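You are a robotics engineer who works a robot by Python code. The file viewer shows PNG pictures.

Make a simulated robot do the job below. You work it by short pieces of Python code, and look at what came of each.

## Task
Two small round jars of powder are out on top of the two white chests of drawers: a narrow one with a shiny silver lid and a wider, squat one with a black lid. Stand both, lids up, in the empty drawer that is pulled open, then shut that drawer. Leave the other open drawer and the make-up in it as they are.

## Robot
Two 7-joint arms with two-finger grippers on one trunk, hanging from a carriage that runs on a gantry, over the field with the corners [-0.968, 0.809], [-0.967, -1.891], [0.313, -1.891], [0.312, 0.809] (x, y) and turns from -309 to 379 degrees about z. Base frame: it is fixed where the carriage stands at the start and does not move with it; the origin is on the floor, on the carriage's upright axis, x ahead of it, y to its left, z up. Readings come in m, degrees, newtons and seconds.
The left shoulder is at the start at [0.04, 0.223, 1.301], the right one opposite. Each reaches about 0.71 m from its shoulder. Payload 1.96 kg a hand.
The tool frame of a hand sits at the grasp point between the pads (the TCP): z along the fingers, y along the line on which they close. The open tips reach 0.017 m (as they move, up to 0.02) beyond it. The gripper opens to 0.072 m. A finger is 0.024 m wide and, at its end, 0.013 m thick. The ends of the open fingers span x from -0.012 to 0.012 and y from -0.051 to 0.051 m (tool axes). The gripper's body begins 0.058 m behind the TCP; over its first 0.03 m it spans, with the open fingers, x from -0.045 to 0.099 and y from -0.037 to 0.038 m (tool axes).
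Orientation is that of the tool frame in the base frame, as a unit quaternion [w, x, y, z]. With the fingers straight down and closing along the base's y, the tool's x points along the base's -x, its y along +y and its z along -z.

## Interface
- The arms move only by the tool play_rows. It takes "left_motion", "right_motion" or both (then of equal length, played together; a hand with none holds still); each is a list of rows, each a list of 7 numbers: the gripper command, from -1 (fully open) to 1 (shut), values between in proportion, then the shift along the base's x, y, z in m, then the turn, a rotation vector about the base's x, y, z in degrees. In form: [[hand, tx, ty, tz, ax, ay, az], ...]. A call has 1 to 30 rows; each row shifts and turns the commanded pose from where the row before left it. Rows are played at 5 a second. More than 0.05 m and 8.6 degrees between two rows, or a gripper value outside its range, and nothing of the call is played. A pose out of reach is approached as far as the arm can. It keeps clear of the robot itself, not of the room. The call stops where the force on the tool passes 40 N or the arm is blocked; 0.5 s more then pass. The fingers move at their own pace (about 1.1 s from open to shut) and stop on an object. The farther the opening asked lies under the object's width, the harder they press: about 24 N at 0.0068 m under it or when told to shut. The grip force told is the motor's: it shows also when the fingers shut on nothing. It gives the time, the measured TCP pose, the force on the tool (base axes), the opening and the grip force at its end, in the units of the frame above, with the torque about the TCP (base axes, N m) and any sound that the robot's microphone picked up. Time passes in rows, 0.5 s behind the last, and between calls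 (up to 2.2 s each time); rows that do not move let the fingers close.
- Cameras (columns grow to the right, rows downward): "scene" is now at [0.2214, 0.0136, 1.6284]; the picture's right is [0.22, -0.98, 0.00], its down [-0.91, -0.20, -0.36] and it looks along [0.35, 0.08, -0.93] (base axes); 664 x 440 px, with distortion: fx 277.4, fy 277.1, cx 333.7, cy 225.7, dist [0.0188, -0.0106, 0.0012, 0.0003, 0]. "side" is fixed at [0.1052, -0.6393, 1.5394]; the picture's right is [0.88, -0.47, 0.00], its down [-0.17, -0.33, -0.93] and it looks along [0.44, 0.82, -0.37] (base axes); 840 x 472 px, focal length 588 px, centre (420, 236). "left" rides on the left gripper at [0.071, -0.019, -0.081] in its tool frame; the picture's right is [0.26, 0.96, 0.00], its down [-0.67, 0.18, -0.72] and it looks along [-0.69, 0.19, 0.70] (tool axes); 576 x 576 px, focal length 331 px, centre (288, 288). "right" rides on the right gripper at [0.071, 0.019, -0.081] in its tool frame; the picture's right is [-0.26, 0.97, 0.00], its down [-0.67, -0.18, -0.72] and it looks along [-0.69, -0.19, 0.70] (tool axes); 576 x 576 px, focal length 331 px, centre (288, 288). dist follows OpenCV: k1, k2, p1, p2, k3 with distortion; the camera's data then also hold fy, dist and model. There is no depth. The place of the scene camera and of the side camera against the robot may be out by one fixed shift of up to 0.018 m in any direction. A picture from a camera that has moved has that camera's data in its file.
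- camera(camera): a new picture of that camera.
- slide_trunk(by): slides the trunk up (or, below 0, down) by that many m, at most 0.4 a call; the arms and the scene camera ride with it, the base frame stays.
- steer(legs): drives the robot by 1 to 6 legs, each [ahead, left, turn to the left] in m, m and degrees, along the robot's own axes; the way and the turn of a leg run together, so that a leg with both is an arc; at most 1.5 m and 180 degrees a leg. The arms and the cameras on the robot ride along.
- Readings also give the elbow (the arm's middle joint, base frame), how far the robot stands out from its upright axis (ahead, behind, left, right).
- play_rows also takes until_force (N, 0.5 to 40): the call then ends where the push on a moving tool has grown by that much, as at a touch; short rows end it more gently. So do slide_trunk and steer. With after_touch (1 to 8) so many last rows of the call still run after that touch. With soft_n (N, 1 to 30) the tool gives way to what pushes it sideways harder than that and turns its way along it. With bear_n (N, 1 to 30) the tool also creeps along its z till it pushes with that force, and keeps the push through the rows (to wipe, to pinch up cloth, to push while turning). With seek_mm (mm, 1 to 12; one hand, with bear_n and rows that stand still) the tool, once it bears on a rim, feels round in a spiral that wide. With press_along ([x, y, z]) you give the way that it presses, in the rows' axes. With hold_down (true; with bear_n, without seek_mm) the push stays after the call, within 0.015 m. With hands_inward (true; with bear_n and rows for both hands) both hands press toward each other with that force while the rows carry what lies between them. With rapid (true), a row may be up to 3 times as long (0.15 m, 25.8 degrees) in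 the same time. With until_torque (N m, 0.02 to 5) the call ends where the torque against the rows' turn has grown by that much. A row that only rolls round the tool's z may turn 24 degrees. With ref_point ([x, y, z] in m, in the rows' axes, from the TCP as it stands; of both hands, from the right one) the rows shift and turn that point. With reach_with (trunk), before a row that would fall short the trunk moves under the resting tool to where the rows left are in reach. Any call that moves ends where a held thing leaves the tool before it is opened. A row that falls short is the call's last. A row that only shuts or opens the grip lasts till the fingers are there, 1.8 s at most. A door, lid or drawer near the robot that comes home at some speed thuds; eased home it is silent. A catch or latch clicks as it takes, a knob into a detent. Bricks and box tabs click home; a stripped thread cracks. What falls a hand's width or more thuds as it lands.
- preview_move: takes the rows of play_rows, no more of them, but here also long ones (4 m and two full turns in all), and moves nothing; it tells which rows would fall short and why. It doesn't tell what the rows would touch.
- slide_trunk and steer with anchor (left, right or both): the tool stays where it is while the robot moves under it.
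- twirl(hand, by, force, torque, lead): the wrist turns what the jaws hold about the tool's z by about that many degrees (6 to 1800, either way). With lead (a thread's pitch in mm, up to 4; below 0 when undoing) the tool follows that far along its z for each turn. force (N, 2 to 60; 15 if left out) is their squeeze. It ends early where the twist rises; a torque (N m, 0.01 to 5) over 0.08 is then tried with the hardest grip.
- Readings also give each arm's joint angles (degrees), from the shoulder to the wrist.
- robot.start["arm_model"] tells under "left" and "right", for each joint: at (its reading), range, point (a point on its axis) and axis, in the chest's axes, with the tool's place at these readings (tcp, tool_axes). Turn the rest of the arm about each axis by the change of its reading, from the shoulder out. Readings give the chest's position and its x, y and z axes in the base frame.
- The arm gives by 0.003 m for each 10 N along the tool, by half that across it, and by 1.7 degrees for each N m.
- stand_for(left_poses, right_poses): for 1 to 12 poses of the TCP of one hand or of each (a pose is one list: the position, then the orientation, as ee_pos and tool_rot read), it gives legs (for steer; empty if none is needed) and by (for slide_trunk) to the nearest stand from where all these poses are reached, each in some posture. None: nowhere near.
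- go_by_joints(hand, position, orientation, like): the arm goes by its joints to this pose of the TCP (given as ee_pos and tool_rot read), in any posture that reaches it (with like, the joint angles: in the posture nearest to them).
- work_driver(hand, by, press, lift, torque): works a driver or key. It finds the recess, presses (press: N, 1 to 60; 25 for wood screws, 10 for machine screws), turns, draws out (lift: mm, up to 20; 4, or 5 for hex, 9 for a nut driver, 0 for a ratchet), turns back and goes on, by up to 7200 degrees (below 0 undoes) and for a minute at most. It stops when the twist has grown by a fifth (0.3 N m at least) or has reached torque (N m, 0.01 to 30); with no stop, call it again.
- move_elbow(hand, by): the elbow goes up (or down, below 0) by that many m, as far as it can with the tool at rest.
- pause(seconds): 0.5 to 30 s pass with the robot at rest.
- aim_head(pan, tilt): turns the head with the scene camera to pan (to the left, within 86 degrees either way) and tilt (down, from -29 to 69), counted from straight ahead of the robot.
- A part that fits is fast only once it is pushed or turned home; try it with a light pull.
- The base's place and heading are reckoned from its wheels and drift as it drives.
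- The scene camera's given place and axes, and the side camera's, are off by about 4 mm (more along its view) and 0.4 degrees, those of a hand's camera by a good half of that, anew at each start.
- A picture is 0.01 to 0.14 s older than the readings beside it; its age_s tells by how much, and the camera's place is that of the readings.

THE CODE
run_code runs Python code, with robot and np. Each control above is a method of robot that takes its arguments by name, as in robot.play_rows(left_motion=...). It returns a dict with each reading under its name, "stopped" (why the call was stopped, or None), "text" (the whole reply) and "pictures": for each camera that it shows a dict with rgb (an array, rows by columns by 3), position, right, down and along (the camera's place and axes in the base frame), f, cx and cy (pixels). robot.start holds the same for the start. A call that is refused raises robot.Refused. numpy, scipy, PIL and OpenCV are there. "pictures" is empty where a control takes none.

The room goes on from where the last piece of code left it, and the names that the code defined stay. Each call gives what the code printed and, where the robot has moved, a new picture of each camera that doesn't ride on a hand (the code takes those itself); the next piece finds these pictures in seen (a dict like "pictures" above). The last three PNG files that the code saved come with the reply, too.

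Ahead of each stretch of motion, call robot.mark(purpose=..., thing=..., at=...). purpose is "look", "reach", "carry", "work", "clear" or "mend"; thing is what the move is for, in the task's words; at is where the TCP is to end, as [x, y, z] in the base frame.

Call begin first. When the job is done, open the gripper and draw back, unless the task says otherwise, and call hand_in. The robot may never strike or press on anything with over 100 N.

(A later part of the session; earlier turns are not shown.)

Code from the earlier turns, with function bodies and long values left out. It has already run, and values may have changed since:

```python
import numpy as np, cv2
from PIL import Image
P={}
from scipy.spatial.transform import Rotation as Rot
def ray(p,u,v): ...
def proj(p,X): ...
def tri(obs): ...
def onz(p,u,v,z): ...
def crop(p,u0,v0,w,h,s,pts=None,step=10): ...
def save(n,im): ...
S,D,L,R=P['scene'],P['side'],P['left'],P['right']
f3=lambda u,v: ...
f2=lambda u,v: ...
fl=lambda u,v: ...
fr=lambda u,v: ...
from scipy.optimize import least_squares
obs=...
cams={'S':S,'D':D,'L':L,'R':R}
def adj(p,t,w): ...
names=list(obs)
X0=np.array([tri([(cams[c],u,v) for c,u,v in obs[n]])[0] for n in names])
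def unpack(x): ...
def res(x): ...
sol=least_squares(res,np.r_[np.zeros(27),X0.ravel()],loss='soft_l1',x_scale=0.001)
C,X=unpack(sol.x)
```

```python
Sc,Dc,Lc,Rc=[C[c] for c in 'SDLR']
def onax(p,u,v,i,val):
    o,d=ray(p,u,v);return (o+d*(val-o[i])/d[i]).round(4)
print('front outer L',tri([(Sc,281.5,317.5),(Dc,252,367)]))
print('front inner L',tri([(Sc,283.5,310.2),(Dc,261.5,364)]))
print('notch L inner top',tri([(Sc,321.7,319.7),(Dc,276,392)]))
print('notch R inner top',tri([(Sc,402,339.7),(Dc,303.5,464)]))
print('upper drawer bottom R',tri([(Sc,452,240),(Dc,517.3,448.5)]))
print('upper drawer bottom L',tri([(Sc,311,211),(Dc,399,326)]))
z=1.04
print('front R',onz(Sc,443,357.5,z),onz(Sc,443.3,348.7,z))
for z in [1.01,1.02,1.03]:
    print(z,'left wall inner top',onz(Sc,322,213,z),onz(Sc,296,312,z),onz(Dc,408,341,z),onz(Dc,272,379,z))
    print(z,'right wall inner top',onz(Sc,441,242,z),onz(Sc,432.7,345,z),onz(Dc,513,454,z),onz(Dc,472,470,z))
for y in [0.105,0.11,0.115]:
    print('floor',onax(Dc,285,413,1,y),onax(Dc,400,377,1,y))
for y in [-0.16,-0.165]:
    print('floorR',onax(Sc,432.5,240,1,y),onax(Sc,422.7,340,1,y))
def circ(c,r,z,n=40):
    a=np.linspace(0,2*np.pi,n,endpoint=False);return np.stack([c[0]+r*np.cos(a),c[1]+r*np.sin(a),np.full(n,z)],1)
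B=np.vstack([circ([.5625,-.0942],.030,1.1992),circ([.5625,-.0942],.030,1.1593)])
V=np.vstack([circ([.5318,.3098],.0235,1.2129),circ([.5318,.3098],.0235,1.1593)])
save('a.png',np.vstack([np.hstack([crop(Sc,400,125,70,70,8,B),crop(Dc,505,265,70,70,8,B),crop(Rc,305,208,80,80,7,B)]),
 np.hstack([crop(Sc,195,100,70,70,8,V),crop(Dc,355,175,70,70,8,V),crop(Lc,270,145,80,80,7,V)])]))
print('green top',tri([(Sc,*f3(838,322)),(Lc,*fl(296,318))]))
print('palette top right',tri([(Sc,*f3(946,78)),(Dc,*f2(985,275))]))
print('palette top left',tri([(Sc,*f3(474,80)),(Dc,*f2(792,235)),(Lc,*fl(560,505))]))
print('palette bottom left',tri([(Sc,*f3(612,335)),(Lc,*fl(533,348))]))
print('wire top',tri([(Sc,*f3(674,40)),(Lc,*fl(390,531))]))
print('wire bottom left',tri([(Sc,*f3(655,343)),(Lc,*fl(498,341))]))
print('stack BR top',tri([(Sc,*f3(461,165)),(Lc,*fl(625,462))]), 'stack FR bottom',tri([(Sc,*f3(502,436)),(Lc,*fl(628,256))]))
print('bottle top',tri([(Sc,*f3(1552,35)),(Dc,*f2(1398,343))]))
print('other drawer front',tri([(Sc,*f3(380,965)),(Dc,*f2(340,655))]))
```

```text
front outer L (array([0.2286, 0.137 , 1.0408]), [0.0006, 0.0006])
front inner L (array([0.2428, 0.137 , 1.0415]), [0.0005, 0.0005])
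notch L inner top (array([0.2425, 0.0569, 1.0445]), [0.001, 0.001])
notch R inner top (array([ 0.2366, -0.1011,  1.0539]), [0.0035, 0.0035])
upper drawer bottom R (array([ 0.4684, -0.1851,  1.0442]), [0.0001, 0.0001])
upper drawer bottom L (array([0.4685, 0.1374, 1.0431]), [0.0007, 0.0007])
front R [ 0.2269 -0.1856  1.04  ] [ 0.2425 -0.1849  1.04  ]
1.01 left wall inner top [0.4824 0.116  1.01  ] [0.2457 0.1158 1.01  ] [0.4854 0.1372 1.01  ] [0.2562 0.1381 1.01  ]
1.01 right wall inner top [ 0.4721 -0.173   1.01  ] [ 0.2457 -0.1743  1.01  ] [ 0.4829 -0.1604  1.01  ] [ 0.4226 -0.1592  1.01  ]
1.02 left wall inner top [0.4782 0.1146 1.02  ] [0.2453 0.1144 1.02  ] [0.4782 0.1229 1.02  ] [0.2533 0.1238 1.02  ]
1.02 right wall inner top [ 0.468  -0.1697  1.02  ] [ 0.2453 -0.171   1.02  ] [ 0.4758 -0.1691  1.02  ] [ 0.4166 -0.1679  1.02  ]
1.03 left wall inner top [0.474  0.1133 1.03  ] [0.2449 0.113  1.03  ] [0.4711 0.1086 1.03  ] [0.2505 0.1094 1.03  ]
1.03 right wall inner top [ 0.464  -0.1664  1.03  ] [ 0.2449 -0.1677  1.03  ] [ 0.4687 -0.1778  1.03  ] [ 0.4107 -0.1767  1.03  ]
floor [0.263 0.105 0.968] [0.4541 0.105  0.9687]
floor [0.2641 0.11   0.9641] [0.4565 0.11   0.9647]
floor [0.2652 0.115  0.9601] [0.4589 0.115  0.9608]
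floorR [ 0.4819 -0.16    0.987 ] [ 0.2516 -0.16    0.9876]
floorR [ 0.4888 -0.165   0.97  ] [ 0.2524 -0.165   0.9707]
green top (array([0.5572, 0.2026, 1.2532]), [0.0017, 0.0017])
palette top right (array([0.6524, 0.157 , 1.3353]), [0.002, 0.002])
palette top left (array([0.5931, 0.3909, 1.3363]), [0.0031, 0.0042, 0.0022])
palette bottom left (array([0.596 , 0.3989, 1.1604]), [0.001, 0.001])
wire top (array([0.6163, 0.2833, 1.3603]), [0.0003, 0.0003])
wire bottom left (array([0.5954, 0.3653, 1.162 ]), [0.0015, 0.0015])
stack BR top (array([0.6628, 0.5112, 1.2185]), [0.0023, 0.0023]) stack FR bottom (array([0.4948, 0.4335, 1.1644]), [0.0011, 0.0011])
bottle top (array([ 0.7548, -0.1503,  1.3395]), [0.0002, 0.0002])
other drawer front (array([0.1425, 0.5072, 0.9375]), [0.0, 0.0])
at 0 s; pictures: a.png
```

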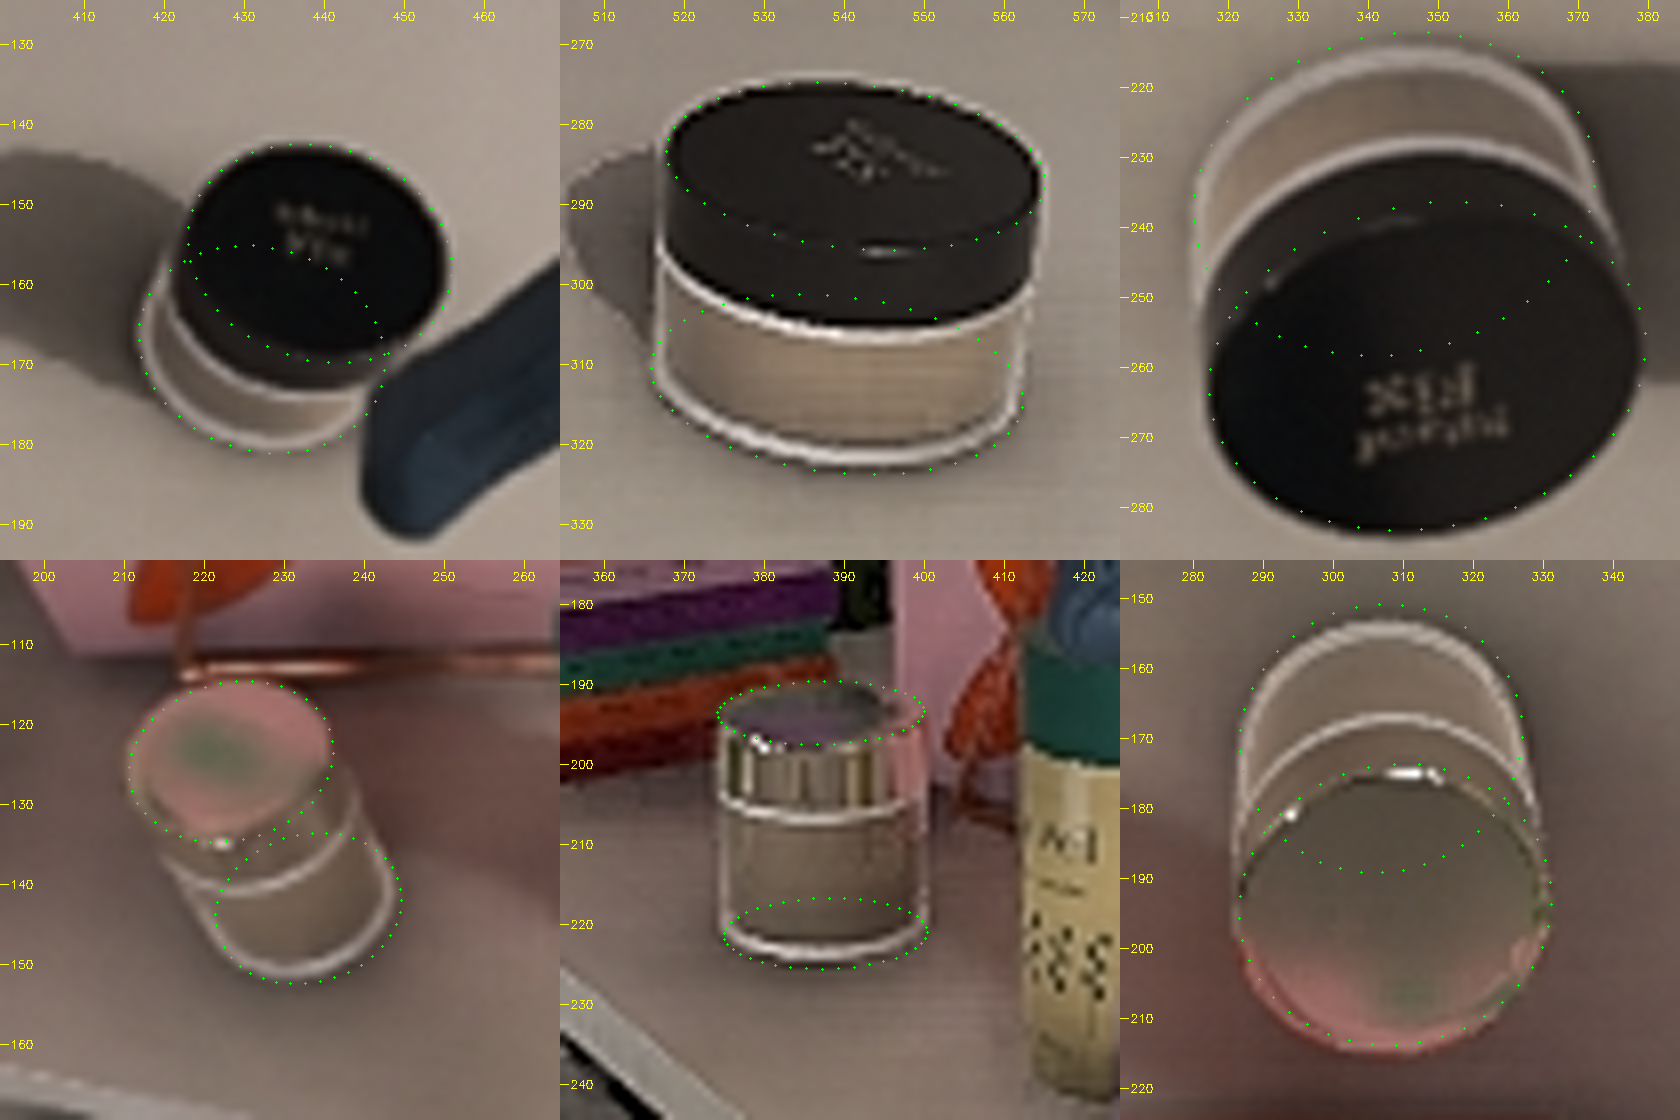

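```python
tp=np.array(robot.start['right_ee_pos'])
pts=np.array([tp+[0,s*w,dz] for s in(-1,1) for w in(0.036,0.051) for dz in(-0.017,0,0.017)]+[tp,tp+[0,0,0.058]])
save('a.png',np.hstack([crop(Dc,335,0,170,230,4,pts,20),crop(Rc,90,140,460,460,2,pts,20)[:872].copy() if False else cv2.copyMakeBorder(crop(Rc,90,140,460,436,2,pts,20),0,48,0,0,cv2.BORDER_CONSTANT)]))
def Rq(q): return Rot.from_quat([q[1],q[2],q[3],q[0]])
def qR(r): q=r.as_quat();return [q[3],q[0],q[1],q[2]]
DOWN=Rq([0,0,1,0])
def ori(tilt=0,yaw=0): return Rot.from_euler('z',yaw,degrees=True)*Rot.from_euler('y',-tilt,degrees=True)*DOWN
state=robot.start
def prev(hand,wps):
    p=np.array(state[hand+'_ee_pos']);r=Rq(state[hand+'_tool_rot']);rows=[]
    for q,o in wps:
        q=np.array(q);rows.append([-1,*(q-p),*np.degrees((o*r.inv()).as_rotvec())]);p,r=q,o
    rows=[[float(x) for x in w] for w in rows]
    return robot.preview_move(**{hand+'_motion':rows})
r=prev('right',[([.5625,-.094,1.26],ori()),([.5625,-.094,1.184],ori()),([.5625,-.094,1.22],ori()),([.38,-.08,1.22],ori()),([.38,-.08,.985],ori())]);print(r['text']);print(r.keys())
print(prev('left',[([.532,.31,1.27],ori()),([.532,.31,1.187],ori()),([.532,.31,1.22],ori()),([.40,.28,1.23],ori()),([.38,.03,1.2],ori()),([.38,.03,.988],ori())])['text'])
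for y in(-.024,-.12):
  for yaw in(0,25):
    print(y,yaw,prev('right',[([.38,-.08,1.12],ori()),([.19,y,1.11],ori(30,yaw)),([.19,y,.995],ori(45,yaw)),([.455,y,.995],ori(45,yaw))])['text'])
```

```text
right hand would fall short: row 1, 2, 3 (row 1: the arm is stretched; short by 0.024 m and 0.0 degrees; another posture of the arm reaches the last pose; with reach_with the robot looks for a place from which the rows are in reach)
dict_keys(['stopped', 'text', 'right hand would fall short', 'pictures'])
every row is in reach
-0.024 0 right hand would fall short: row 2, 3, 4 (row 2: the arm would meet the robot's body; short by 0.062 m and 10.0 degrees; another posture of the arm reaches the last pose; with reach_with the robot looks for a place from which the rows are in reach)
-0.024 25 right hand would fall short: row 2, 3, 4 (row 2: joint 4 at its end (1 is at the shoulder); short by 0.057 m and 11.0 degrees; another posture of the arm reaches the last pose; with reach_with the robot looks for a place from which the rows are in reach)
-0.12 0 right hand would fall short: row 2, 3, 4 (row 2: joint 4 at its end (1 is at the shoulder); short by 0.084 m and 13.0 degrees; another posture of the arm reaches the last pose; with reach_with the robot looks for a place from which the rows are in reach)
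-0.12 25 right hand would fall short: row 2, 3, 4 (row 2: joint 4 at its end (1 is at the shoulder); short by 0.088 m and 18.0 degrees; another posture of the arm reaches the last pose; with reach_with the robot looks for a place from which the rows are in reach)
at 0 s; pictures: scene, side, a.png
```

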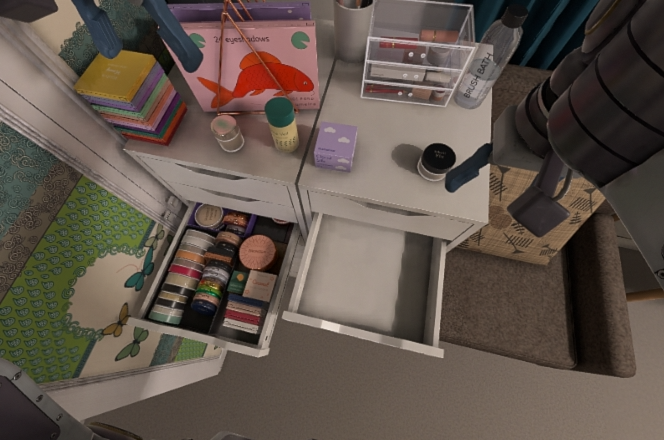

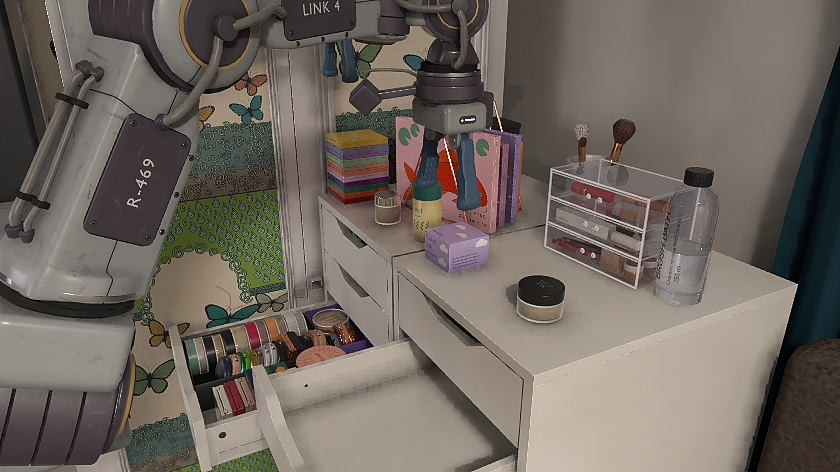

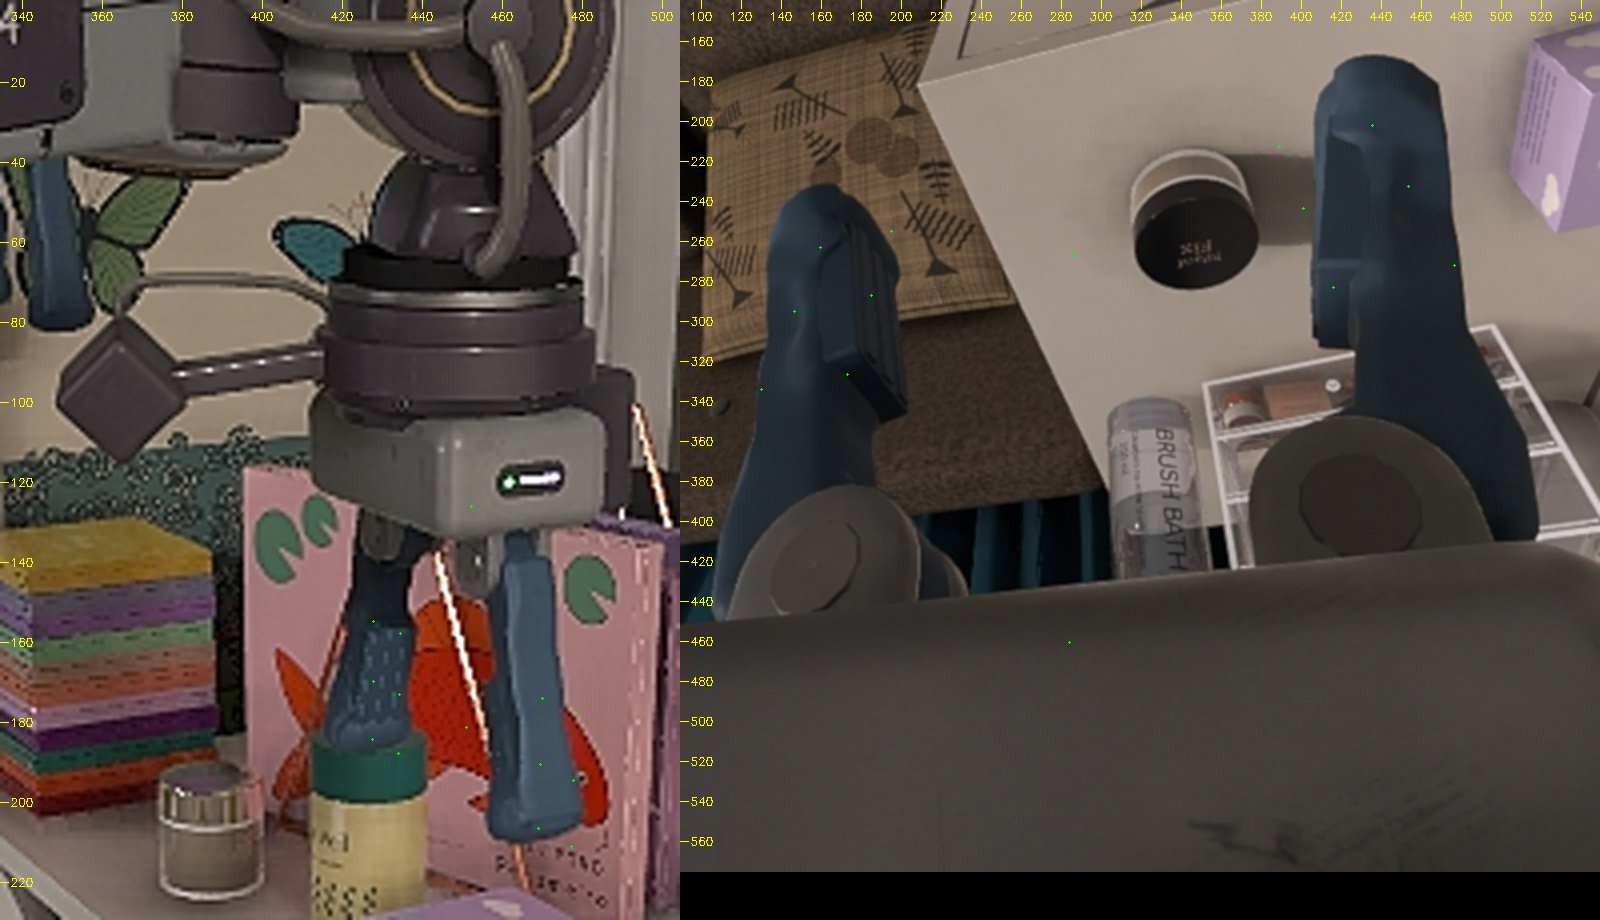

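```python
r0=Rq(robot.start['right_tool_rot'])
def totool(p,tp,r0):
    q=dict(p);q['position']=r0.inv().apply(p['position']-tp)
    for k in['right','down','along']:q[k]=r0.inv().apply(p[k])
    return q
T=totool(R,tp,r0);Tm=dict(T)
for k in['position','right','down','along']:Tm[k]=T[k]*[1,-1,1]
print('pad top near',tri([(T,407,270),(Tm,176,316)]))
print('pad top far',tri([(T,408,312),(Tm,203,345)]))
print('pad low near',tri([(T,416,207),(Tm,170,253)]))
print('tip',tri([(T,435,167),(Tm,160,231)]))
print('pivot',tri([(T,429,491),(Tm,157,523)]))
im=crop(R,110,150,400,260,4,None,20)
save('a.png',np.clip(im.astype(float)*2.2,0,255).astype(np.uint8))
for t in(10,15,20):
  for yaw in(0,10):
    o=ori(t,yaw)
    print(t,yaw,prev('right',[([.55,-.094,1.25],o),([.5625,-.094,1.184],o),([.56,-.094,1.22],o),([.38,-.08,1.22],o),([.385,-.08,.985],o)])['text'])
```

```text
pad top near (array([ 0.0028,  0.0353, -0.0146]), [0.0004, 0.0004])
pad top far (array([-0.0168,  0.0356, -0.013 ]), [0.0002, 0.0002])
pad low near (array([0.003 , 0.0453, 0.0162]), [0.0016, 0.0016])
tip (array([-0.0002,  0.0594,  0.0418]), [0.0005, 0.0005])
pivot (array([ 0.0016,  0.026 , -0.0677]), [0.0011, 0.0011])
10 0 every row is in reach
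10 10 every row is in reach
15 0 every row is in reach
15 10 every row is in reach
20 0 every row is in reach
20 10 every row is in reach
at 0 s; pictures: scene, side, a.png
```

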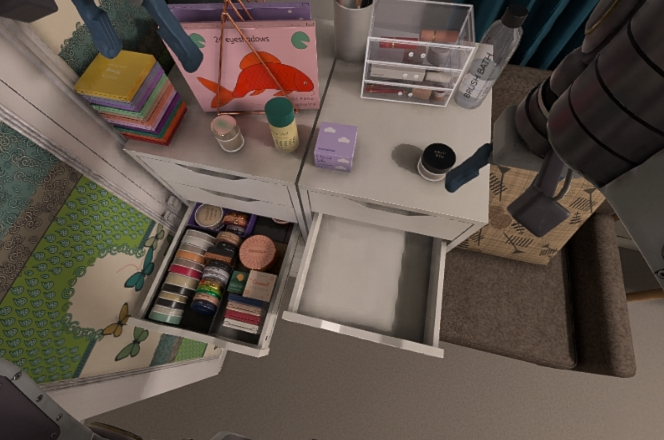

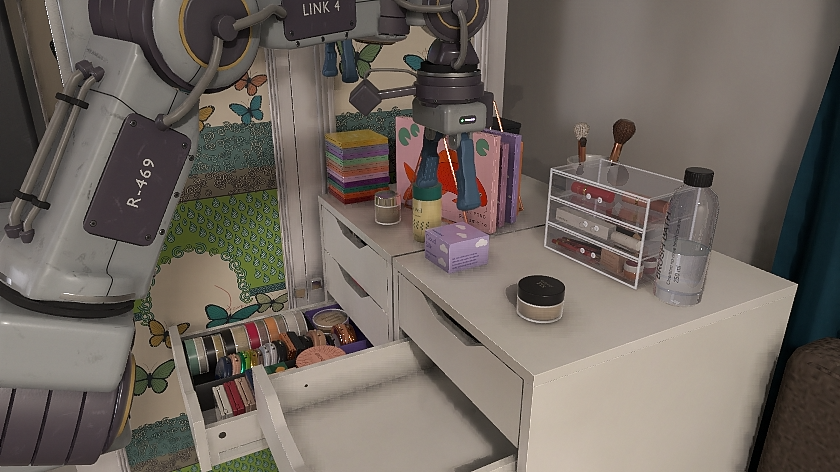

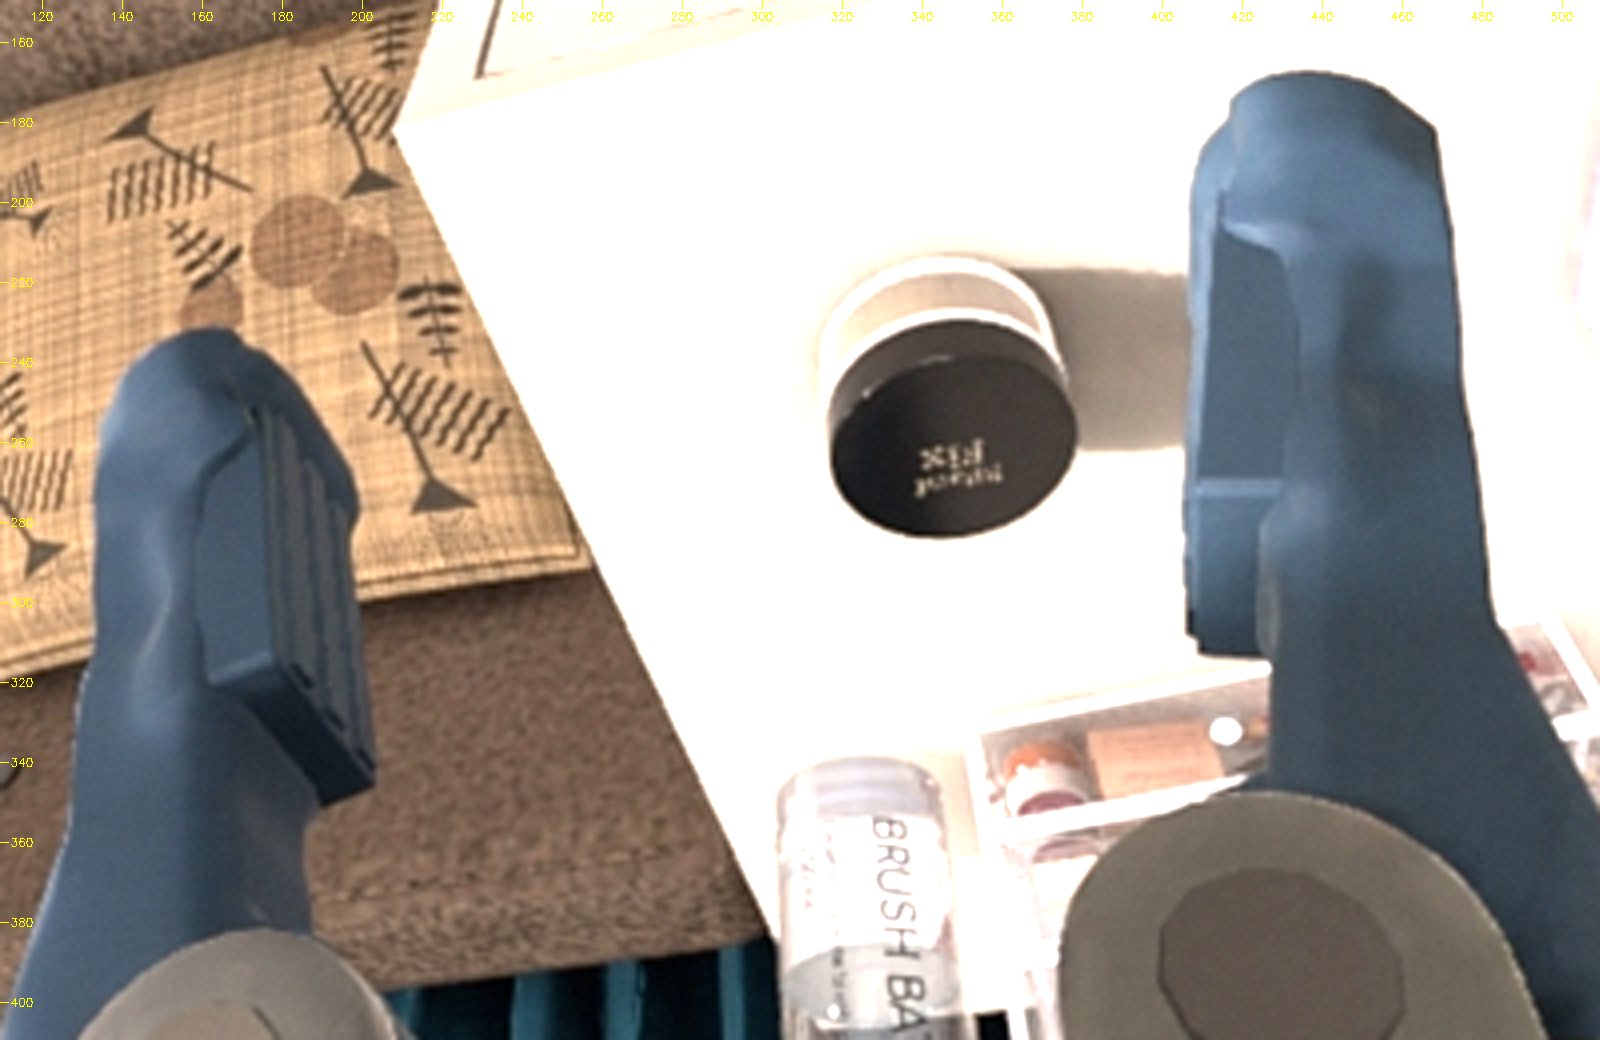

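```python
from scipy.interpolate import PchipInterpolator
cmd={h:[np.array(robot.start[h+'_ee_pos']),Rq(robot.start[h+'_tool_rot'])] for h in('left','right')}
grip={'left':-1.,'right':-1.}
def path(hand,wps,n,g=None,start=None):
    p0,r0=start or cmd[hand]
    Pn=np.array([p0]+[w[0] for w in wps],float)
    Wn=np.array([np.zeros(3)]+[(w[1]*r0.inv()).as_rotvec() for w in wps])
    d=np.maximum(np.linalg.norm(np.diff(Pn,axis=0),axis=1),0.33*np.linalg.norm(np.diff(Wn,axis=0),axis=1))+1e-6
    s=np.r_[0,np.cumsum(d)];s/=s[-1]
    f=PchipInterpolator(s,np.hstack([Pn,Wn]))
    k=np.arange(n)+.5;v=np.minimum(1,np.minimum(k/2.5,(n-k)/3.));t=np.r_[0,np.cumsum(v)]/v.sum()
    Y=f(np.clip(t,0,1));rows=[]
    g=grip[hand] if g is None else g
    G=np.broadcast_to(g,(n,))
    for i in range(n):
        w=(Rot.from_rotvec(Y[i+1,3:])*Rot.from_rotvec(Y[i,3:]).inv()).as_rotvec()
        rows.append([float(x) for x in(G[i],*(Y[i+1,:3]-Y[i,:3]),*np.degrees(w))])
    return rows
def still(g,n): return [[float(g),0,0,0,0,0,0] for _ in range(n)]
def play(left=None,right=None,**kw):
    global state
    if left and right:
        n=max(len(left),len(right));left=left+still(left[-1][0],n-len(left));right=right+still(right[-1][0],n-len(right))
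    a={h+'_motion':m for h,m in(('left',left),('right',right)) if m}
    state=robot.play_rows(**a,**kw)
    for h,m in(('left',left),('right',right)):
        if m:
            grip[h]=m[-1][0]
            for w in m: cmd[h]=[cmd[h][0]+w[1:4],Rot.from_rotvec(np.radians(w[4:]))*cmd[h][1]]
            if state['stopped']: cmd[h]=[np.array(state[h+'_ee_pos']),Rq(state[h+'_tool_rot'])]
    print(state['text']);return state
O=ori(10)
lm=path('left',[([.505,.305,1.33],O),([.521,.3098,1.258],O)],10)
rm=path('right',[([.525,-.097,1.305],O),([.553,-.0942,1.245],O)],10)
pv=robot.preview_move(left_motion=lm,right_motion=rm)['text'];print(pv)
if 'every row' in pv:
    robot.mark(purpose='reach',thing='the black-lid jar (right hand) and the silver-lid jar (left hand)',at=[.553,-.0942,1.245])
    play(lm,rm)
    P1={c:robot.camera(camera=c)['pictures'][c] for c in('left','right')}
    save('a.png',np.hstack([crop(P1['left'],80,0,440,440,2,V,20),crop(P1['right'],80,0,440,440,2,B,20)]))
```

```text
every row is in reach
clock: 2.5
left_ee_pos: [0.5212, 0.3101, 1.256]
left_tool_rot: [0.086, -0.002, 0.996, 0.001]
left_ft_force: [0.1, 0.8, -1.4]
left_moment: [0.04, 0.0, 0.0]
left_gripper_width: 0.072
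left_grip_force: 0.2
left_joint angles: [140.2, 7.3, -9.5, 66.8, -5.3, -63.0, -6.6]
left_elbow: [0.2256, 0.2594, 1.4831]
right_ee_pos: [0.5523, -0.0926, 1.2439]
right_tool_rot: [0.086, 0.001, 0.996, 0.002]
right_ft_force: [0.0, -0.3, -0.5]
right_moment: [-0.01, 0.0, 0.0]
right_gripper_width: 0.0718
right_grip_force: 0.1
right_joint angles: [124.3, -13.6, 16.7, 39.8, 31.9, -71.6, -11.3]
right_elbow: [0.262, -0.1564, 1.4213]
left joints allow a turn about the tool's z of: [230.0, -250.0]
right joints allow a turn about the tool's z of: [200.0, -230.0]
trunk travel left (down, up): [-0.704, 0.136]
robot x, y, heading: [-0.0021, -0.0027, -0.2]
stands out: [0.587, 0.094, 0.362, 0.284]
chest position: [0.0001, -0.001, 1.3019]
chest axes: [[1.0, 0.0, 0.0], [0.0, 1.0, 0.0], [0.0, 0.0, 1.0]]
head pan, tilt: [12.5, 68.8]
at 3 s; pictures: scene, side, a.png
```

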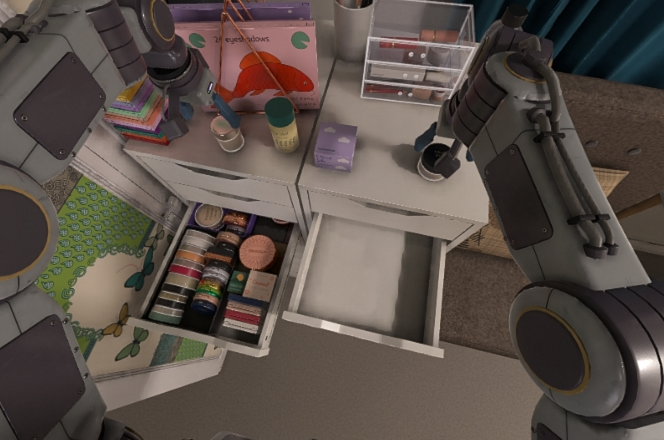

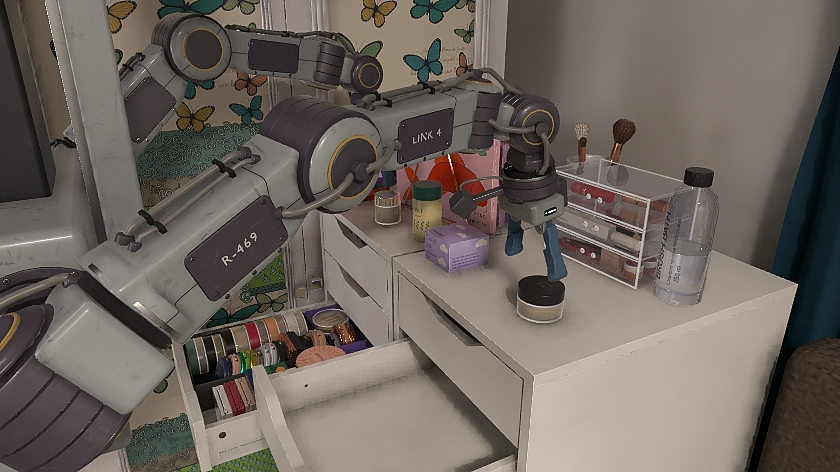

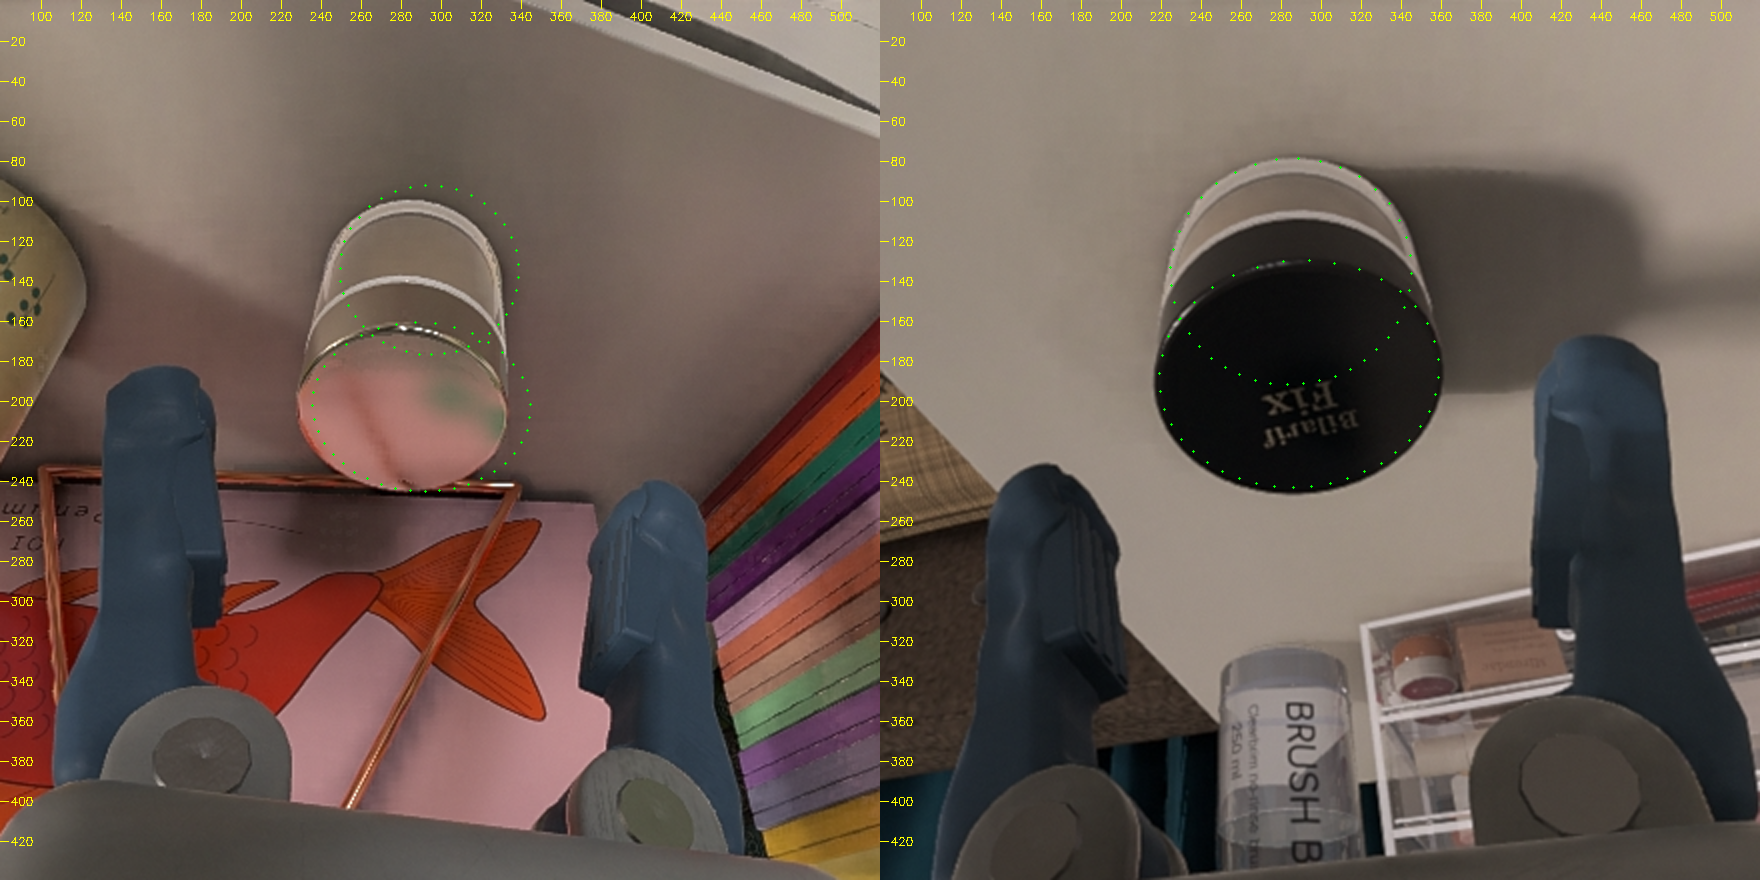

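```python
pose0={h:(np.array(robot.start[h+'_ee_pos']),Rq(robot.start[h+'_tool_rot'])) for h in('left','right')}
rr={h:robot.camera(camera=h) for h in('left','right')}
print(rr['left']['text'])
pose1={h:(np.array(state[h+'_ee_pos']),Rq(state[h+'_tool_rot'])) for h in('left','right')}
for h in('left','right'):
    for p,ps in((P[h],pose0[h]),(P1[h],pose1[h])):
        t=totool(p,*ps);print(h,t['position'],t['right'],t['along'])
br=lambda im,k=2.0:np.clip(im.astype(float)*k,0,255).astype(np.uint8)
save('a.png',br(crop(P1['left'],110,80,380,360,4,None,20),1.6))
save('b.png',br(crop(P1['right'],110,70,380,390,4,None,20),1.6))
```

```text
taken
left [ 0.0729 -0.0187 -0.0807] [ 0.2632  0.9647 -0.0014] [-0.6887  0.189   0.7   ]
left [ 0.0727 -0.0221 -0.0812] [ 0.2639  0.9646 -0.0005] [-0.6893  0.1889  0.6995]
right [ 0.0711  0.0197 -0.0814] [-0.2619  0.9651 -0.0015] [-0.69   -0.1861  0.6995]
right [ 0.0704  0.0175 -0.0831] [-0.2604  0.9655  0.0017] [-0.6917 -0.1877  0.6973]
at 3 s; pictures: a.png, b.png
```

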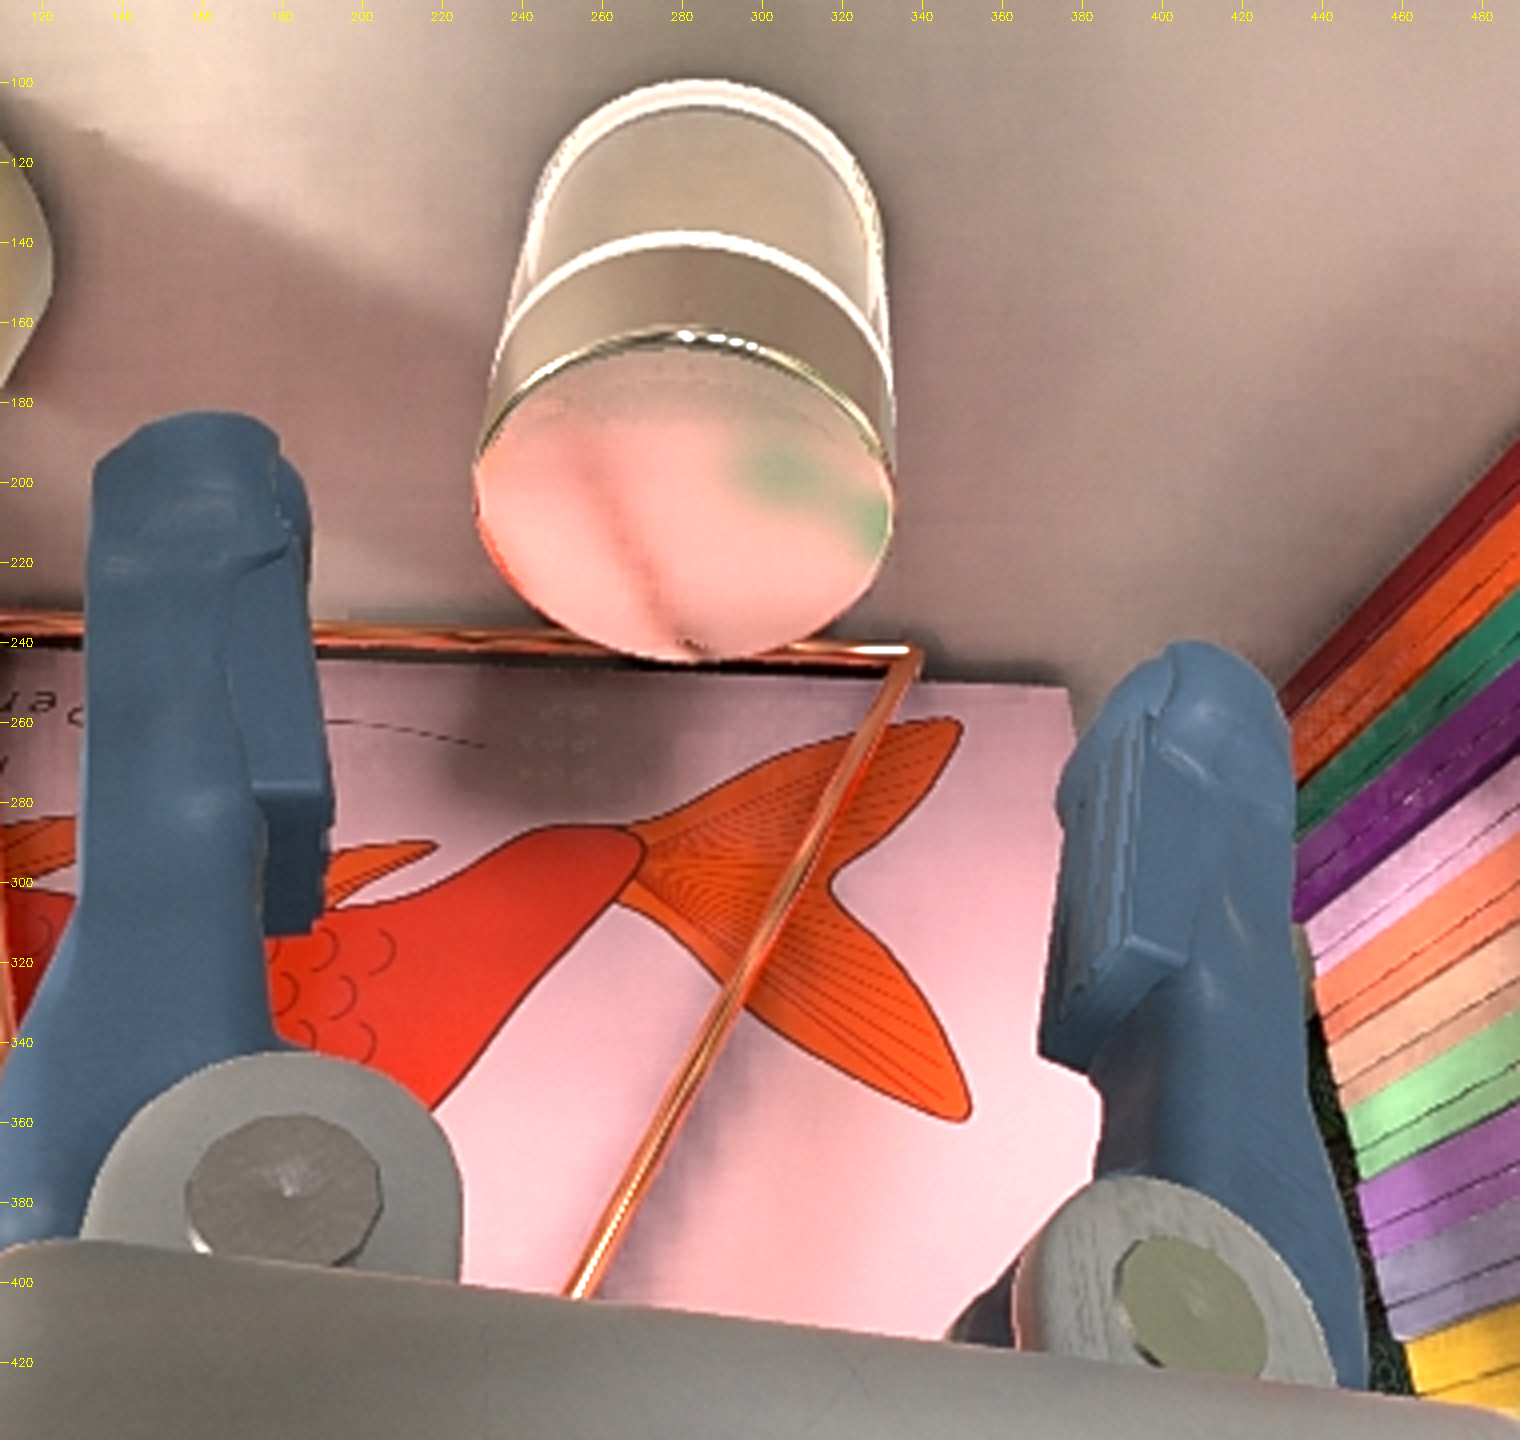

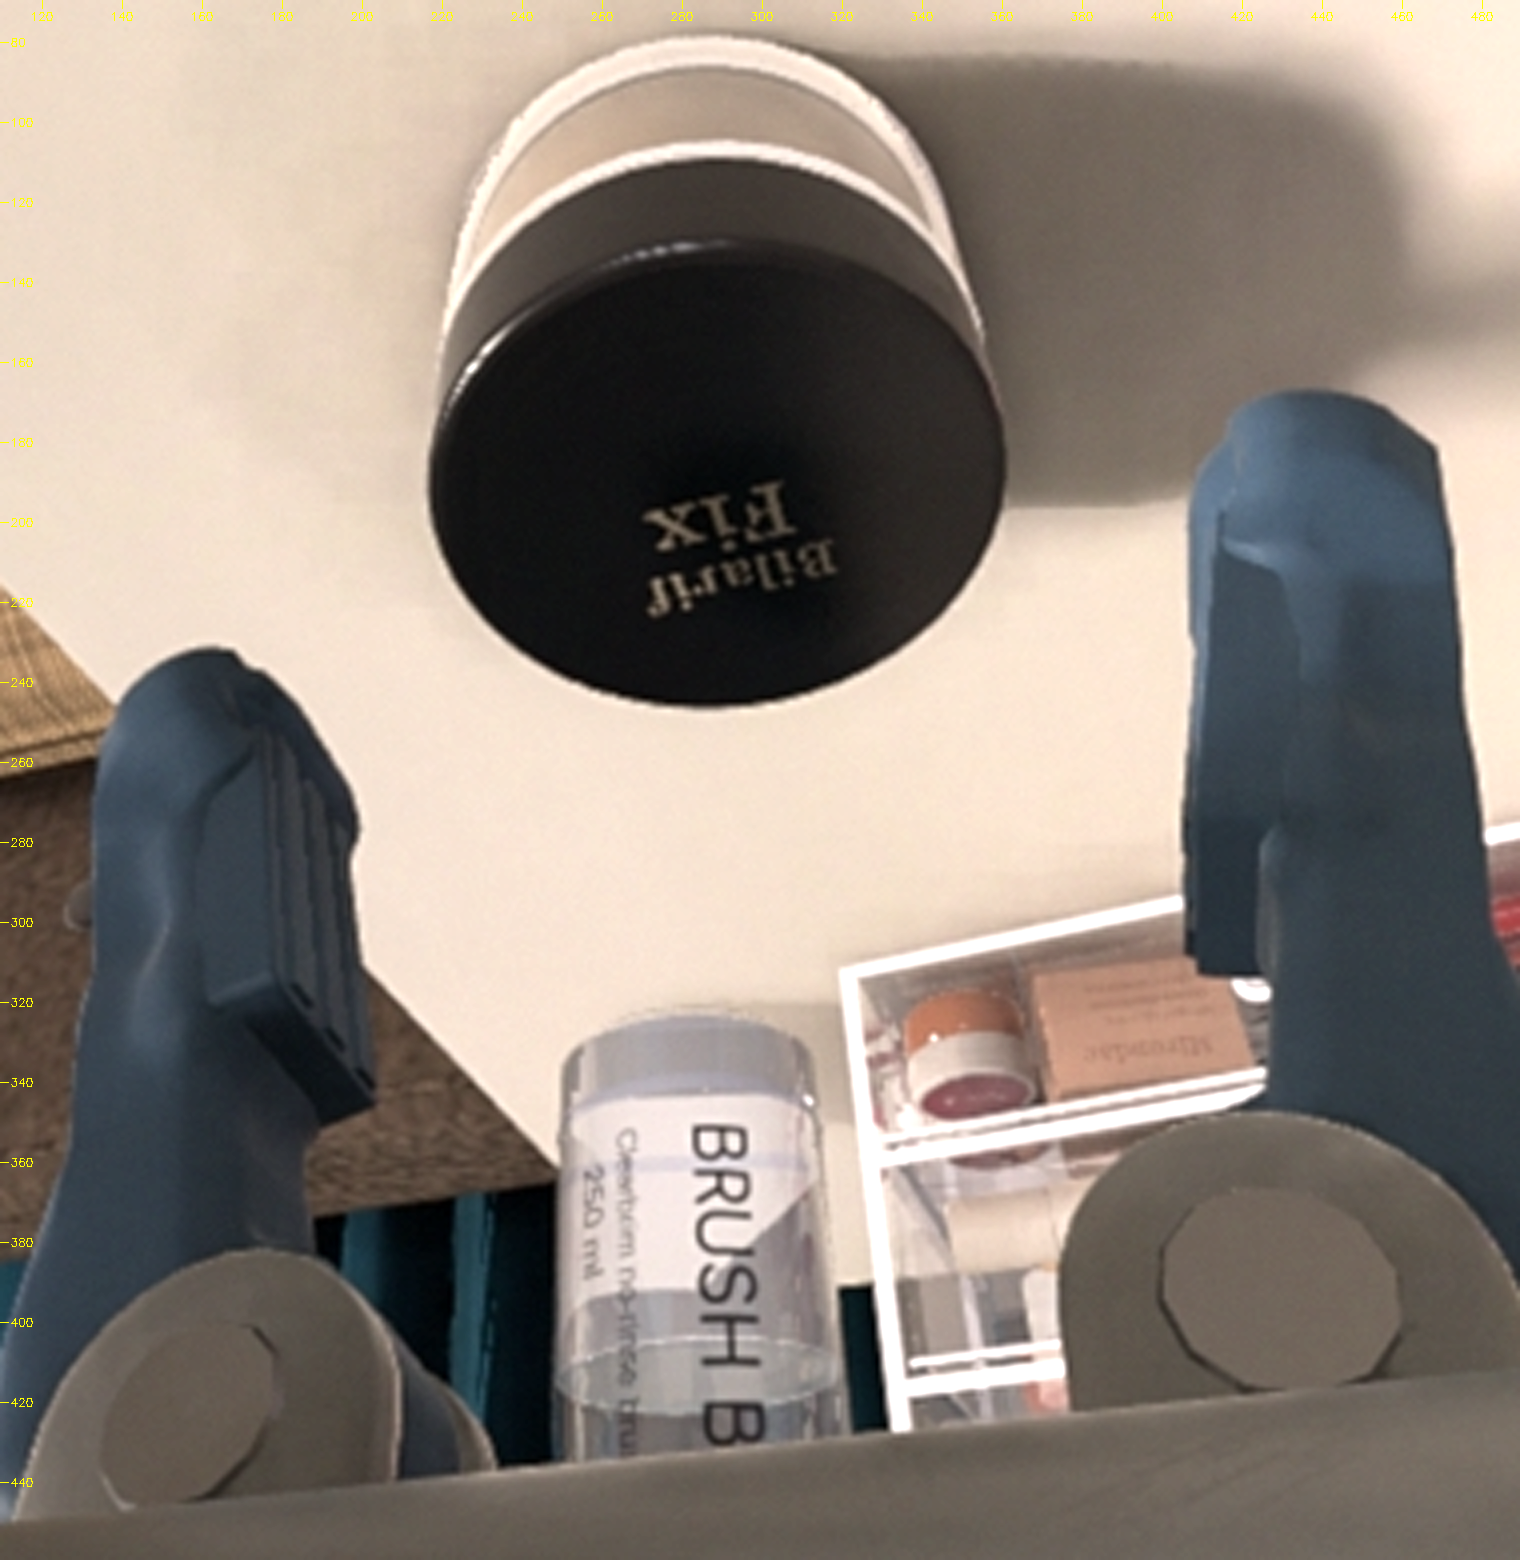

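```python
gl=lambda x,y:(110+(x+.5)/4-.5,80+(y+.5)/4-.5)
gr=lambda x,y:(110+(x+.5)/4-.5,70+(y+.5)/4-.5)
# features: (cam, side sign in tool y, pixel)
F={'pivot':[('left',-1,gl(285,1193)),('left',1,gl(1192,1308)),('right',-1,gr(188,1417)),('right',1,gr(1280,1290))],
'padnear':[('left',-1,gl(322,785)),('left',1,gl(1127,935)),('right',-1,gr(275,980)),('right',1,(409,270.5))],
'padfar':[('left',-1,gl(313,932)),('left',1,gl(1040,1055)),('right',-1,gr(372,1103)),('right',1,gr(1198,973))],
'padlow':[('left',-1,gl(297,548)),('left',1,gl(1145,718)),('right',-1,gr(258,728)),('right',1,gr(1218,540))]}
top={'left':[gl(*q) for q in[(475,490),(500,570),(570,632),(690,662),(800,638),(870,578),(895,505),(850,405),(770,347),(680,333),(580,355),(510,405)]],
'right':[gr(*q) for q in[(429,480),(455,580),(550,672),(710,709),(850,679),(960,595),(1006,470),(960,350),(850,268),(700,243),(570,277),(480,350)]]}
bot={'left':[gl(*q) for q in[(700,79),(620,100),(560,155),(790,103),(850,160)]],
'right':[gr(*q) for q in[(705,35),(600,59),(520,118),(810,57),(890,120)]]}
Tn={h:totool(P[h],*pose0[h]) for h in top}
for h,s in(('left',-1),('right',1)): Tn[h]['position']=np.array([.071,s*.019,-.081])
def tobase(t,tp,r):
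    q=dict(t);q['position']=tp+r.apply(t['position'])
    for k in['right','down','along']:q[k]=r.apply(t[k])
    return q
fn=list(F)
def un2(x):
    return {'left':adj(Tn['left'],x[0:3],x[3:6]),'right':adj(Tn['right'],x[6:9],x[9:12])},x[12:24].reshape(4,3),{'left':x[24:29],'right':x[29:34]}
def hit(p,u,v,z):
    o,d=ray(p,u,v);return o+d*(z-o[2])/d[2]
prior={'left':np.array([.5318,.3098,1.2129,1.160,.023]),'right':np.array([.5625,-.0942,1.1992,1.160,.0297])}
def res2(x):
    T,Fx,J=un2(x);r=list(x[0:3]/.002)+list(x[6:9]/.002)+list(x[3:6]/.004)+list(x[9:12]/.004)
    for n,X in zip(fn,Fx):
        for h,s,uv in F[n]: r+=list((proj(T[h],X*[1,s,1])[0]-uv)/1.)
    r.append((Fx[1,0]+Fx[2,0])/.0005)
    for h in top:
        c=tobase(T[h],*pose1[h]);j=J[h]
        r+=[(np.linalg.norm(hit(c,*uv,j[2]-.0005)[:2]-j[:2])-j[4])/.0004 for uv in top[h]]
        r+=[(np.linalg.norm(hit(c,*uv,j[3]+.001)[:2]-j[:2])-j[4])/.0006 for uv in bot[h]]
        r+=list((j-prior[h])/[.004,.004,.003,.003,.0005])
    return np.array(r)
x0=np.r_[np.zeros(12),.015,.022,-.06,.008,.032,-.02,-.008,.032,-.02,.008,.038,.005,prior['left'],prior['right']]
s2=least_squares(res2,x0,x_scale=.001);TC,Fx,J=un2(s2.x)
print(s2.x[:12].reshape(2,6));print(Fx);print(J);print(res2(s2.x).round(1))
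print(cmd['left'][0],pose1['left'][0],cmd['right'][0],pose1['right'][0])
```

```text
[[ 0.0038 -0.0019 -0.0036 -0.0007  0.003   0.0032]
 [-0.0042 -0.0026  0.0044  0.0043  0.0005 -0.005 ]]
[[ 0.0094  0.0261 -0.0497]
 [ 0.0076  0.0304 -0.0186]
 [-0.0076  0.0302 -0.0191]
 [ 0.0089  0.0377  0.007 ]]
{'left': array([0.5327, 0.3075, 1.2135, 1.1617, 0.0233]), 'right': array([ 0.5636, -0.0945,  1.1995,  1.1595,  0.0296])}
[ 1.9 -1.  -1.8 -2.1 -1.3  2.2 -0.2  0.8  0.8  1.1  0.1 -1.2 -0.   0.1
  0.3  0.   0.2 -0.4 -0.   0.2  0.   0.6  0.1  0.  -0.1 -1.5  0.3  0.8
 -0.1  0.3  0.3 -0.8  0.3  0.3  0.   0.1 -0.3 -1.8 -0.3  1.6  0.5  2.8
 -1.2 -2.1  0.1 -0.1  0.4  0.8  0.4 -0.4 -0.8  0.1 -0.1  1.5  0.6 -0.6
 -0.7  0.3 -0.2 -0.8  0.1 -0.4  0.2 -0.6  0.2  0.6  0.6 -0.3 -0.5  0.1
 -0.1  0.2  0.3  0.2 -0.9 -0.4  0.4  0.7  0.1  0.4  0.1 -0.4  0.2 -0.5
  0.3 -0.1  0.1 -0.2 -0.2]
[0.521  0.3098 1.258 ] [0.5212 0.3101 1.256 ] [ 0.553  -0.0942  1.245 ] [ 0.5523 -0.0926  1.2439]
at 3 s; pictures: none, as the robot has not moved
```

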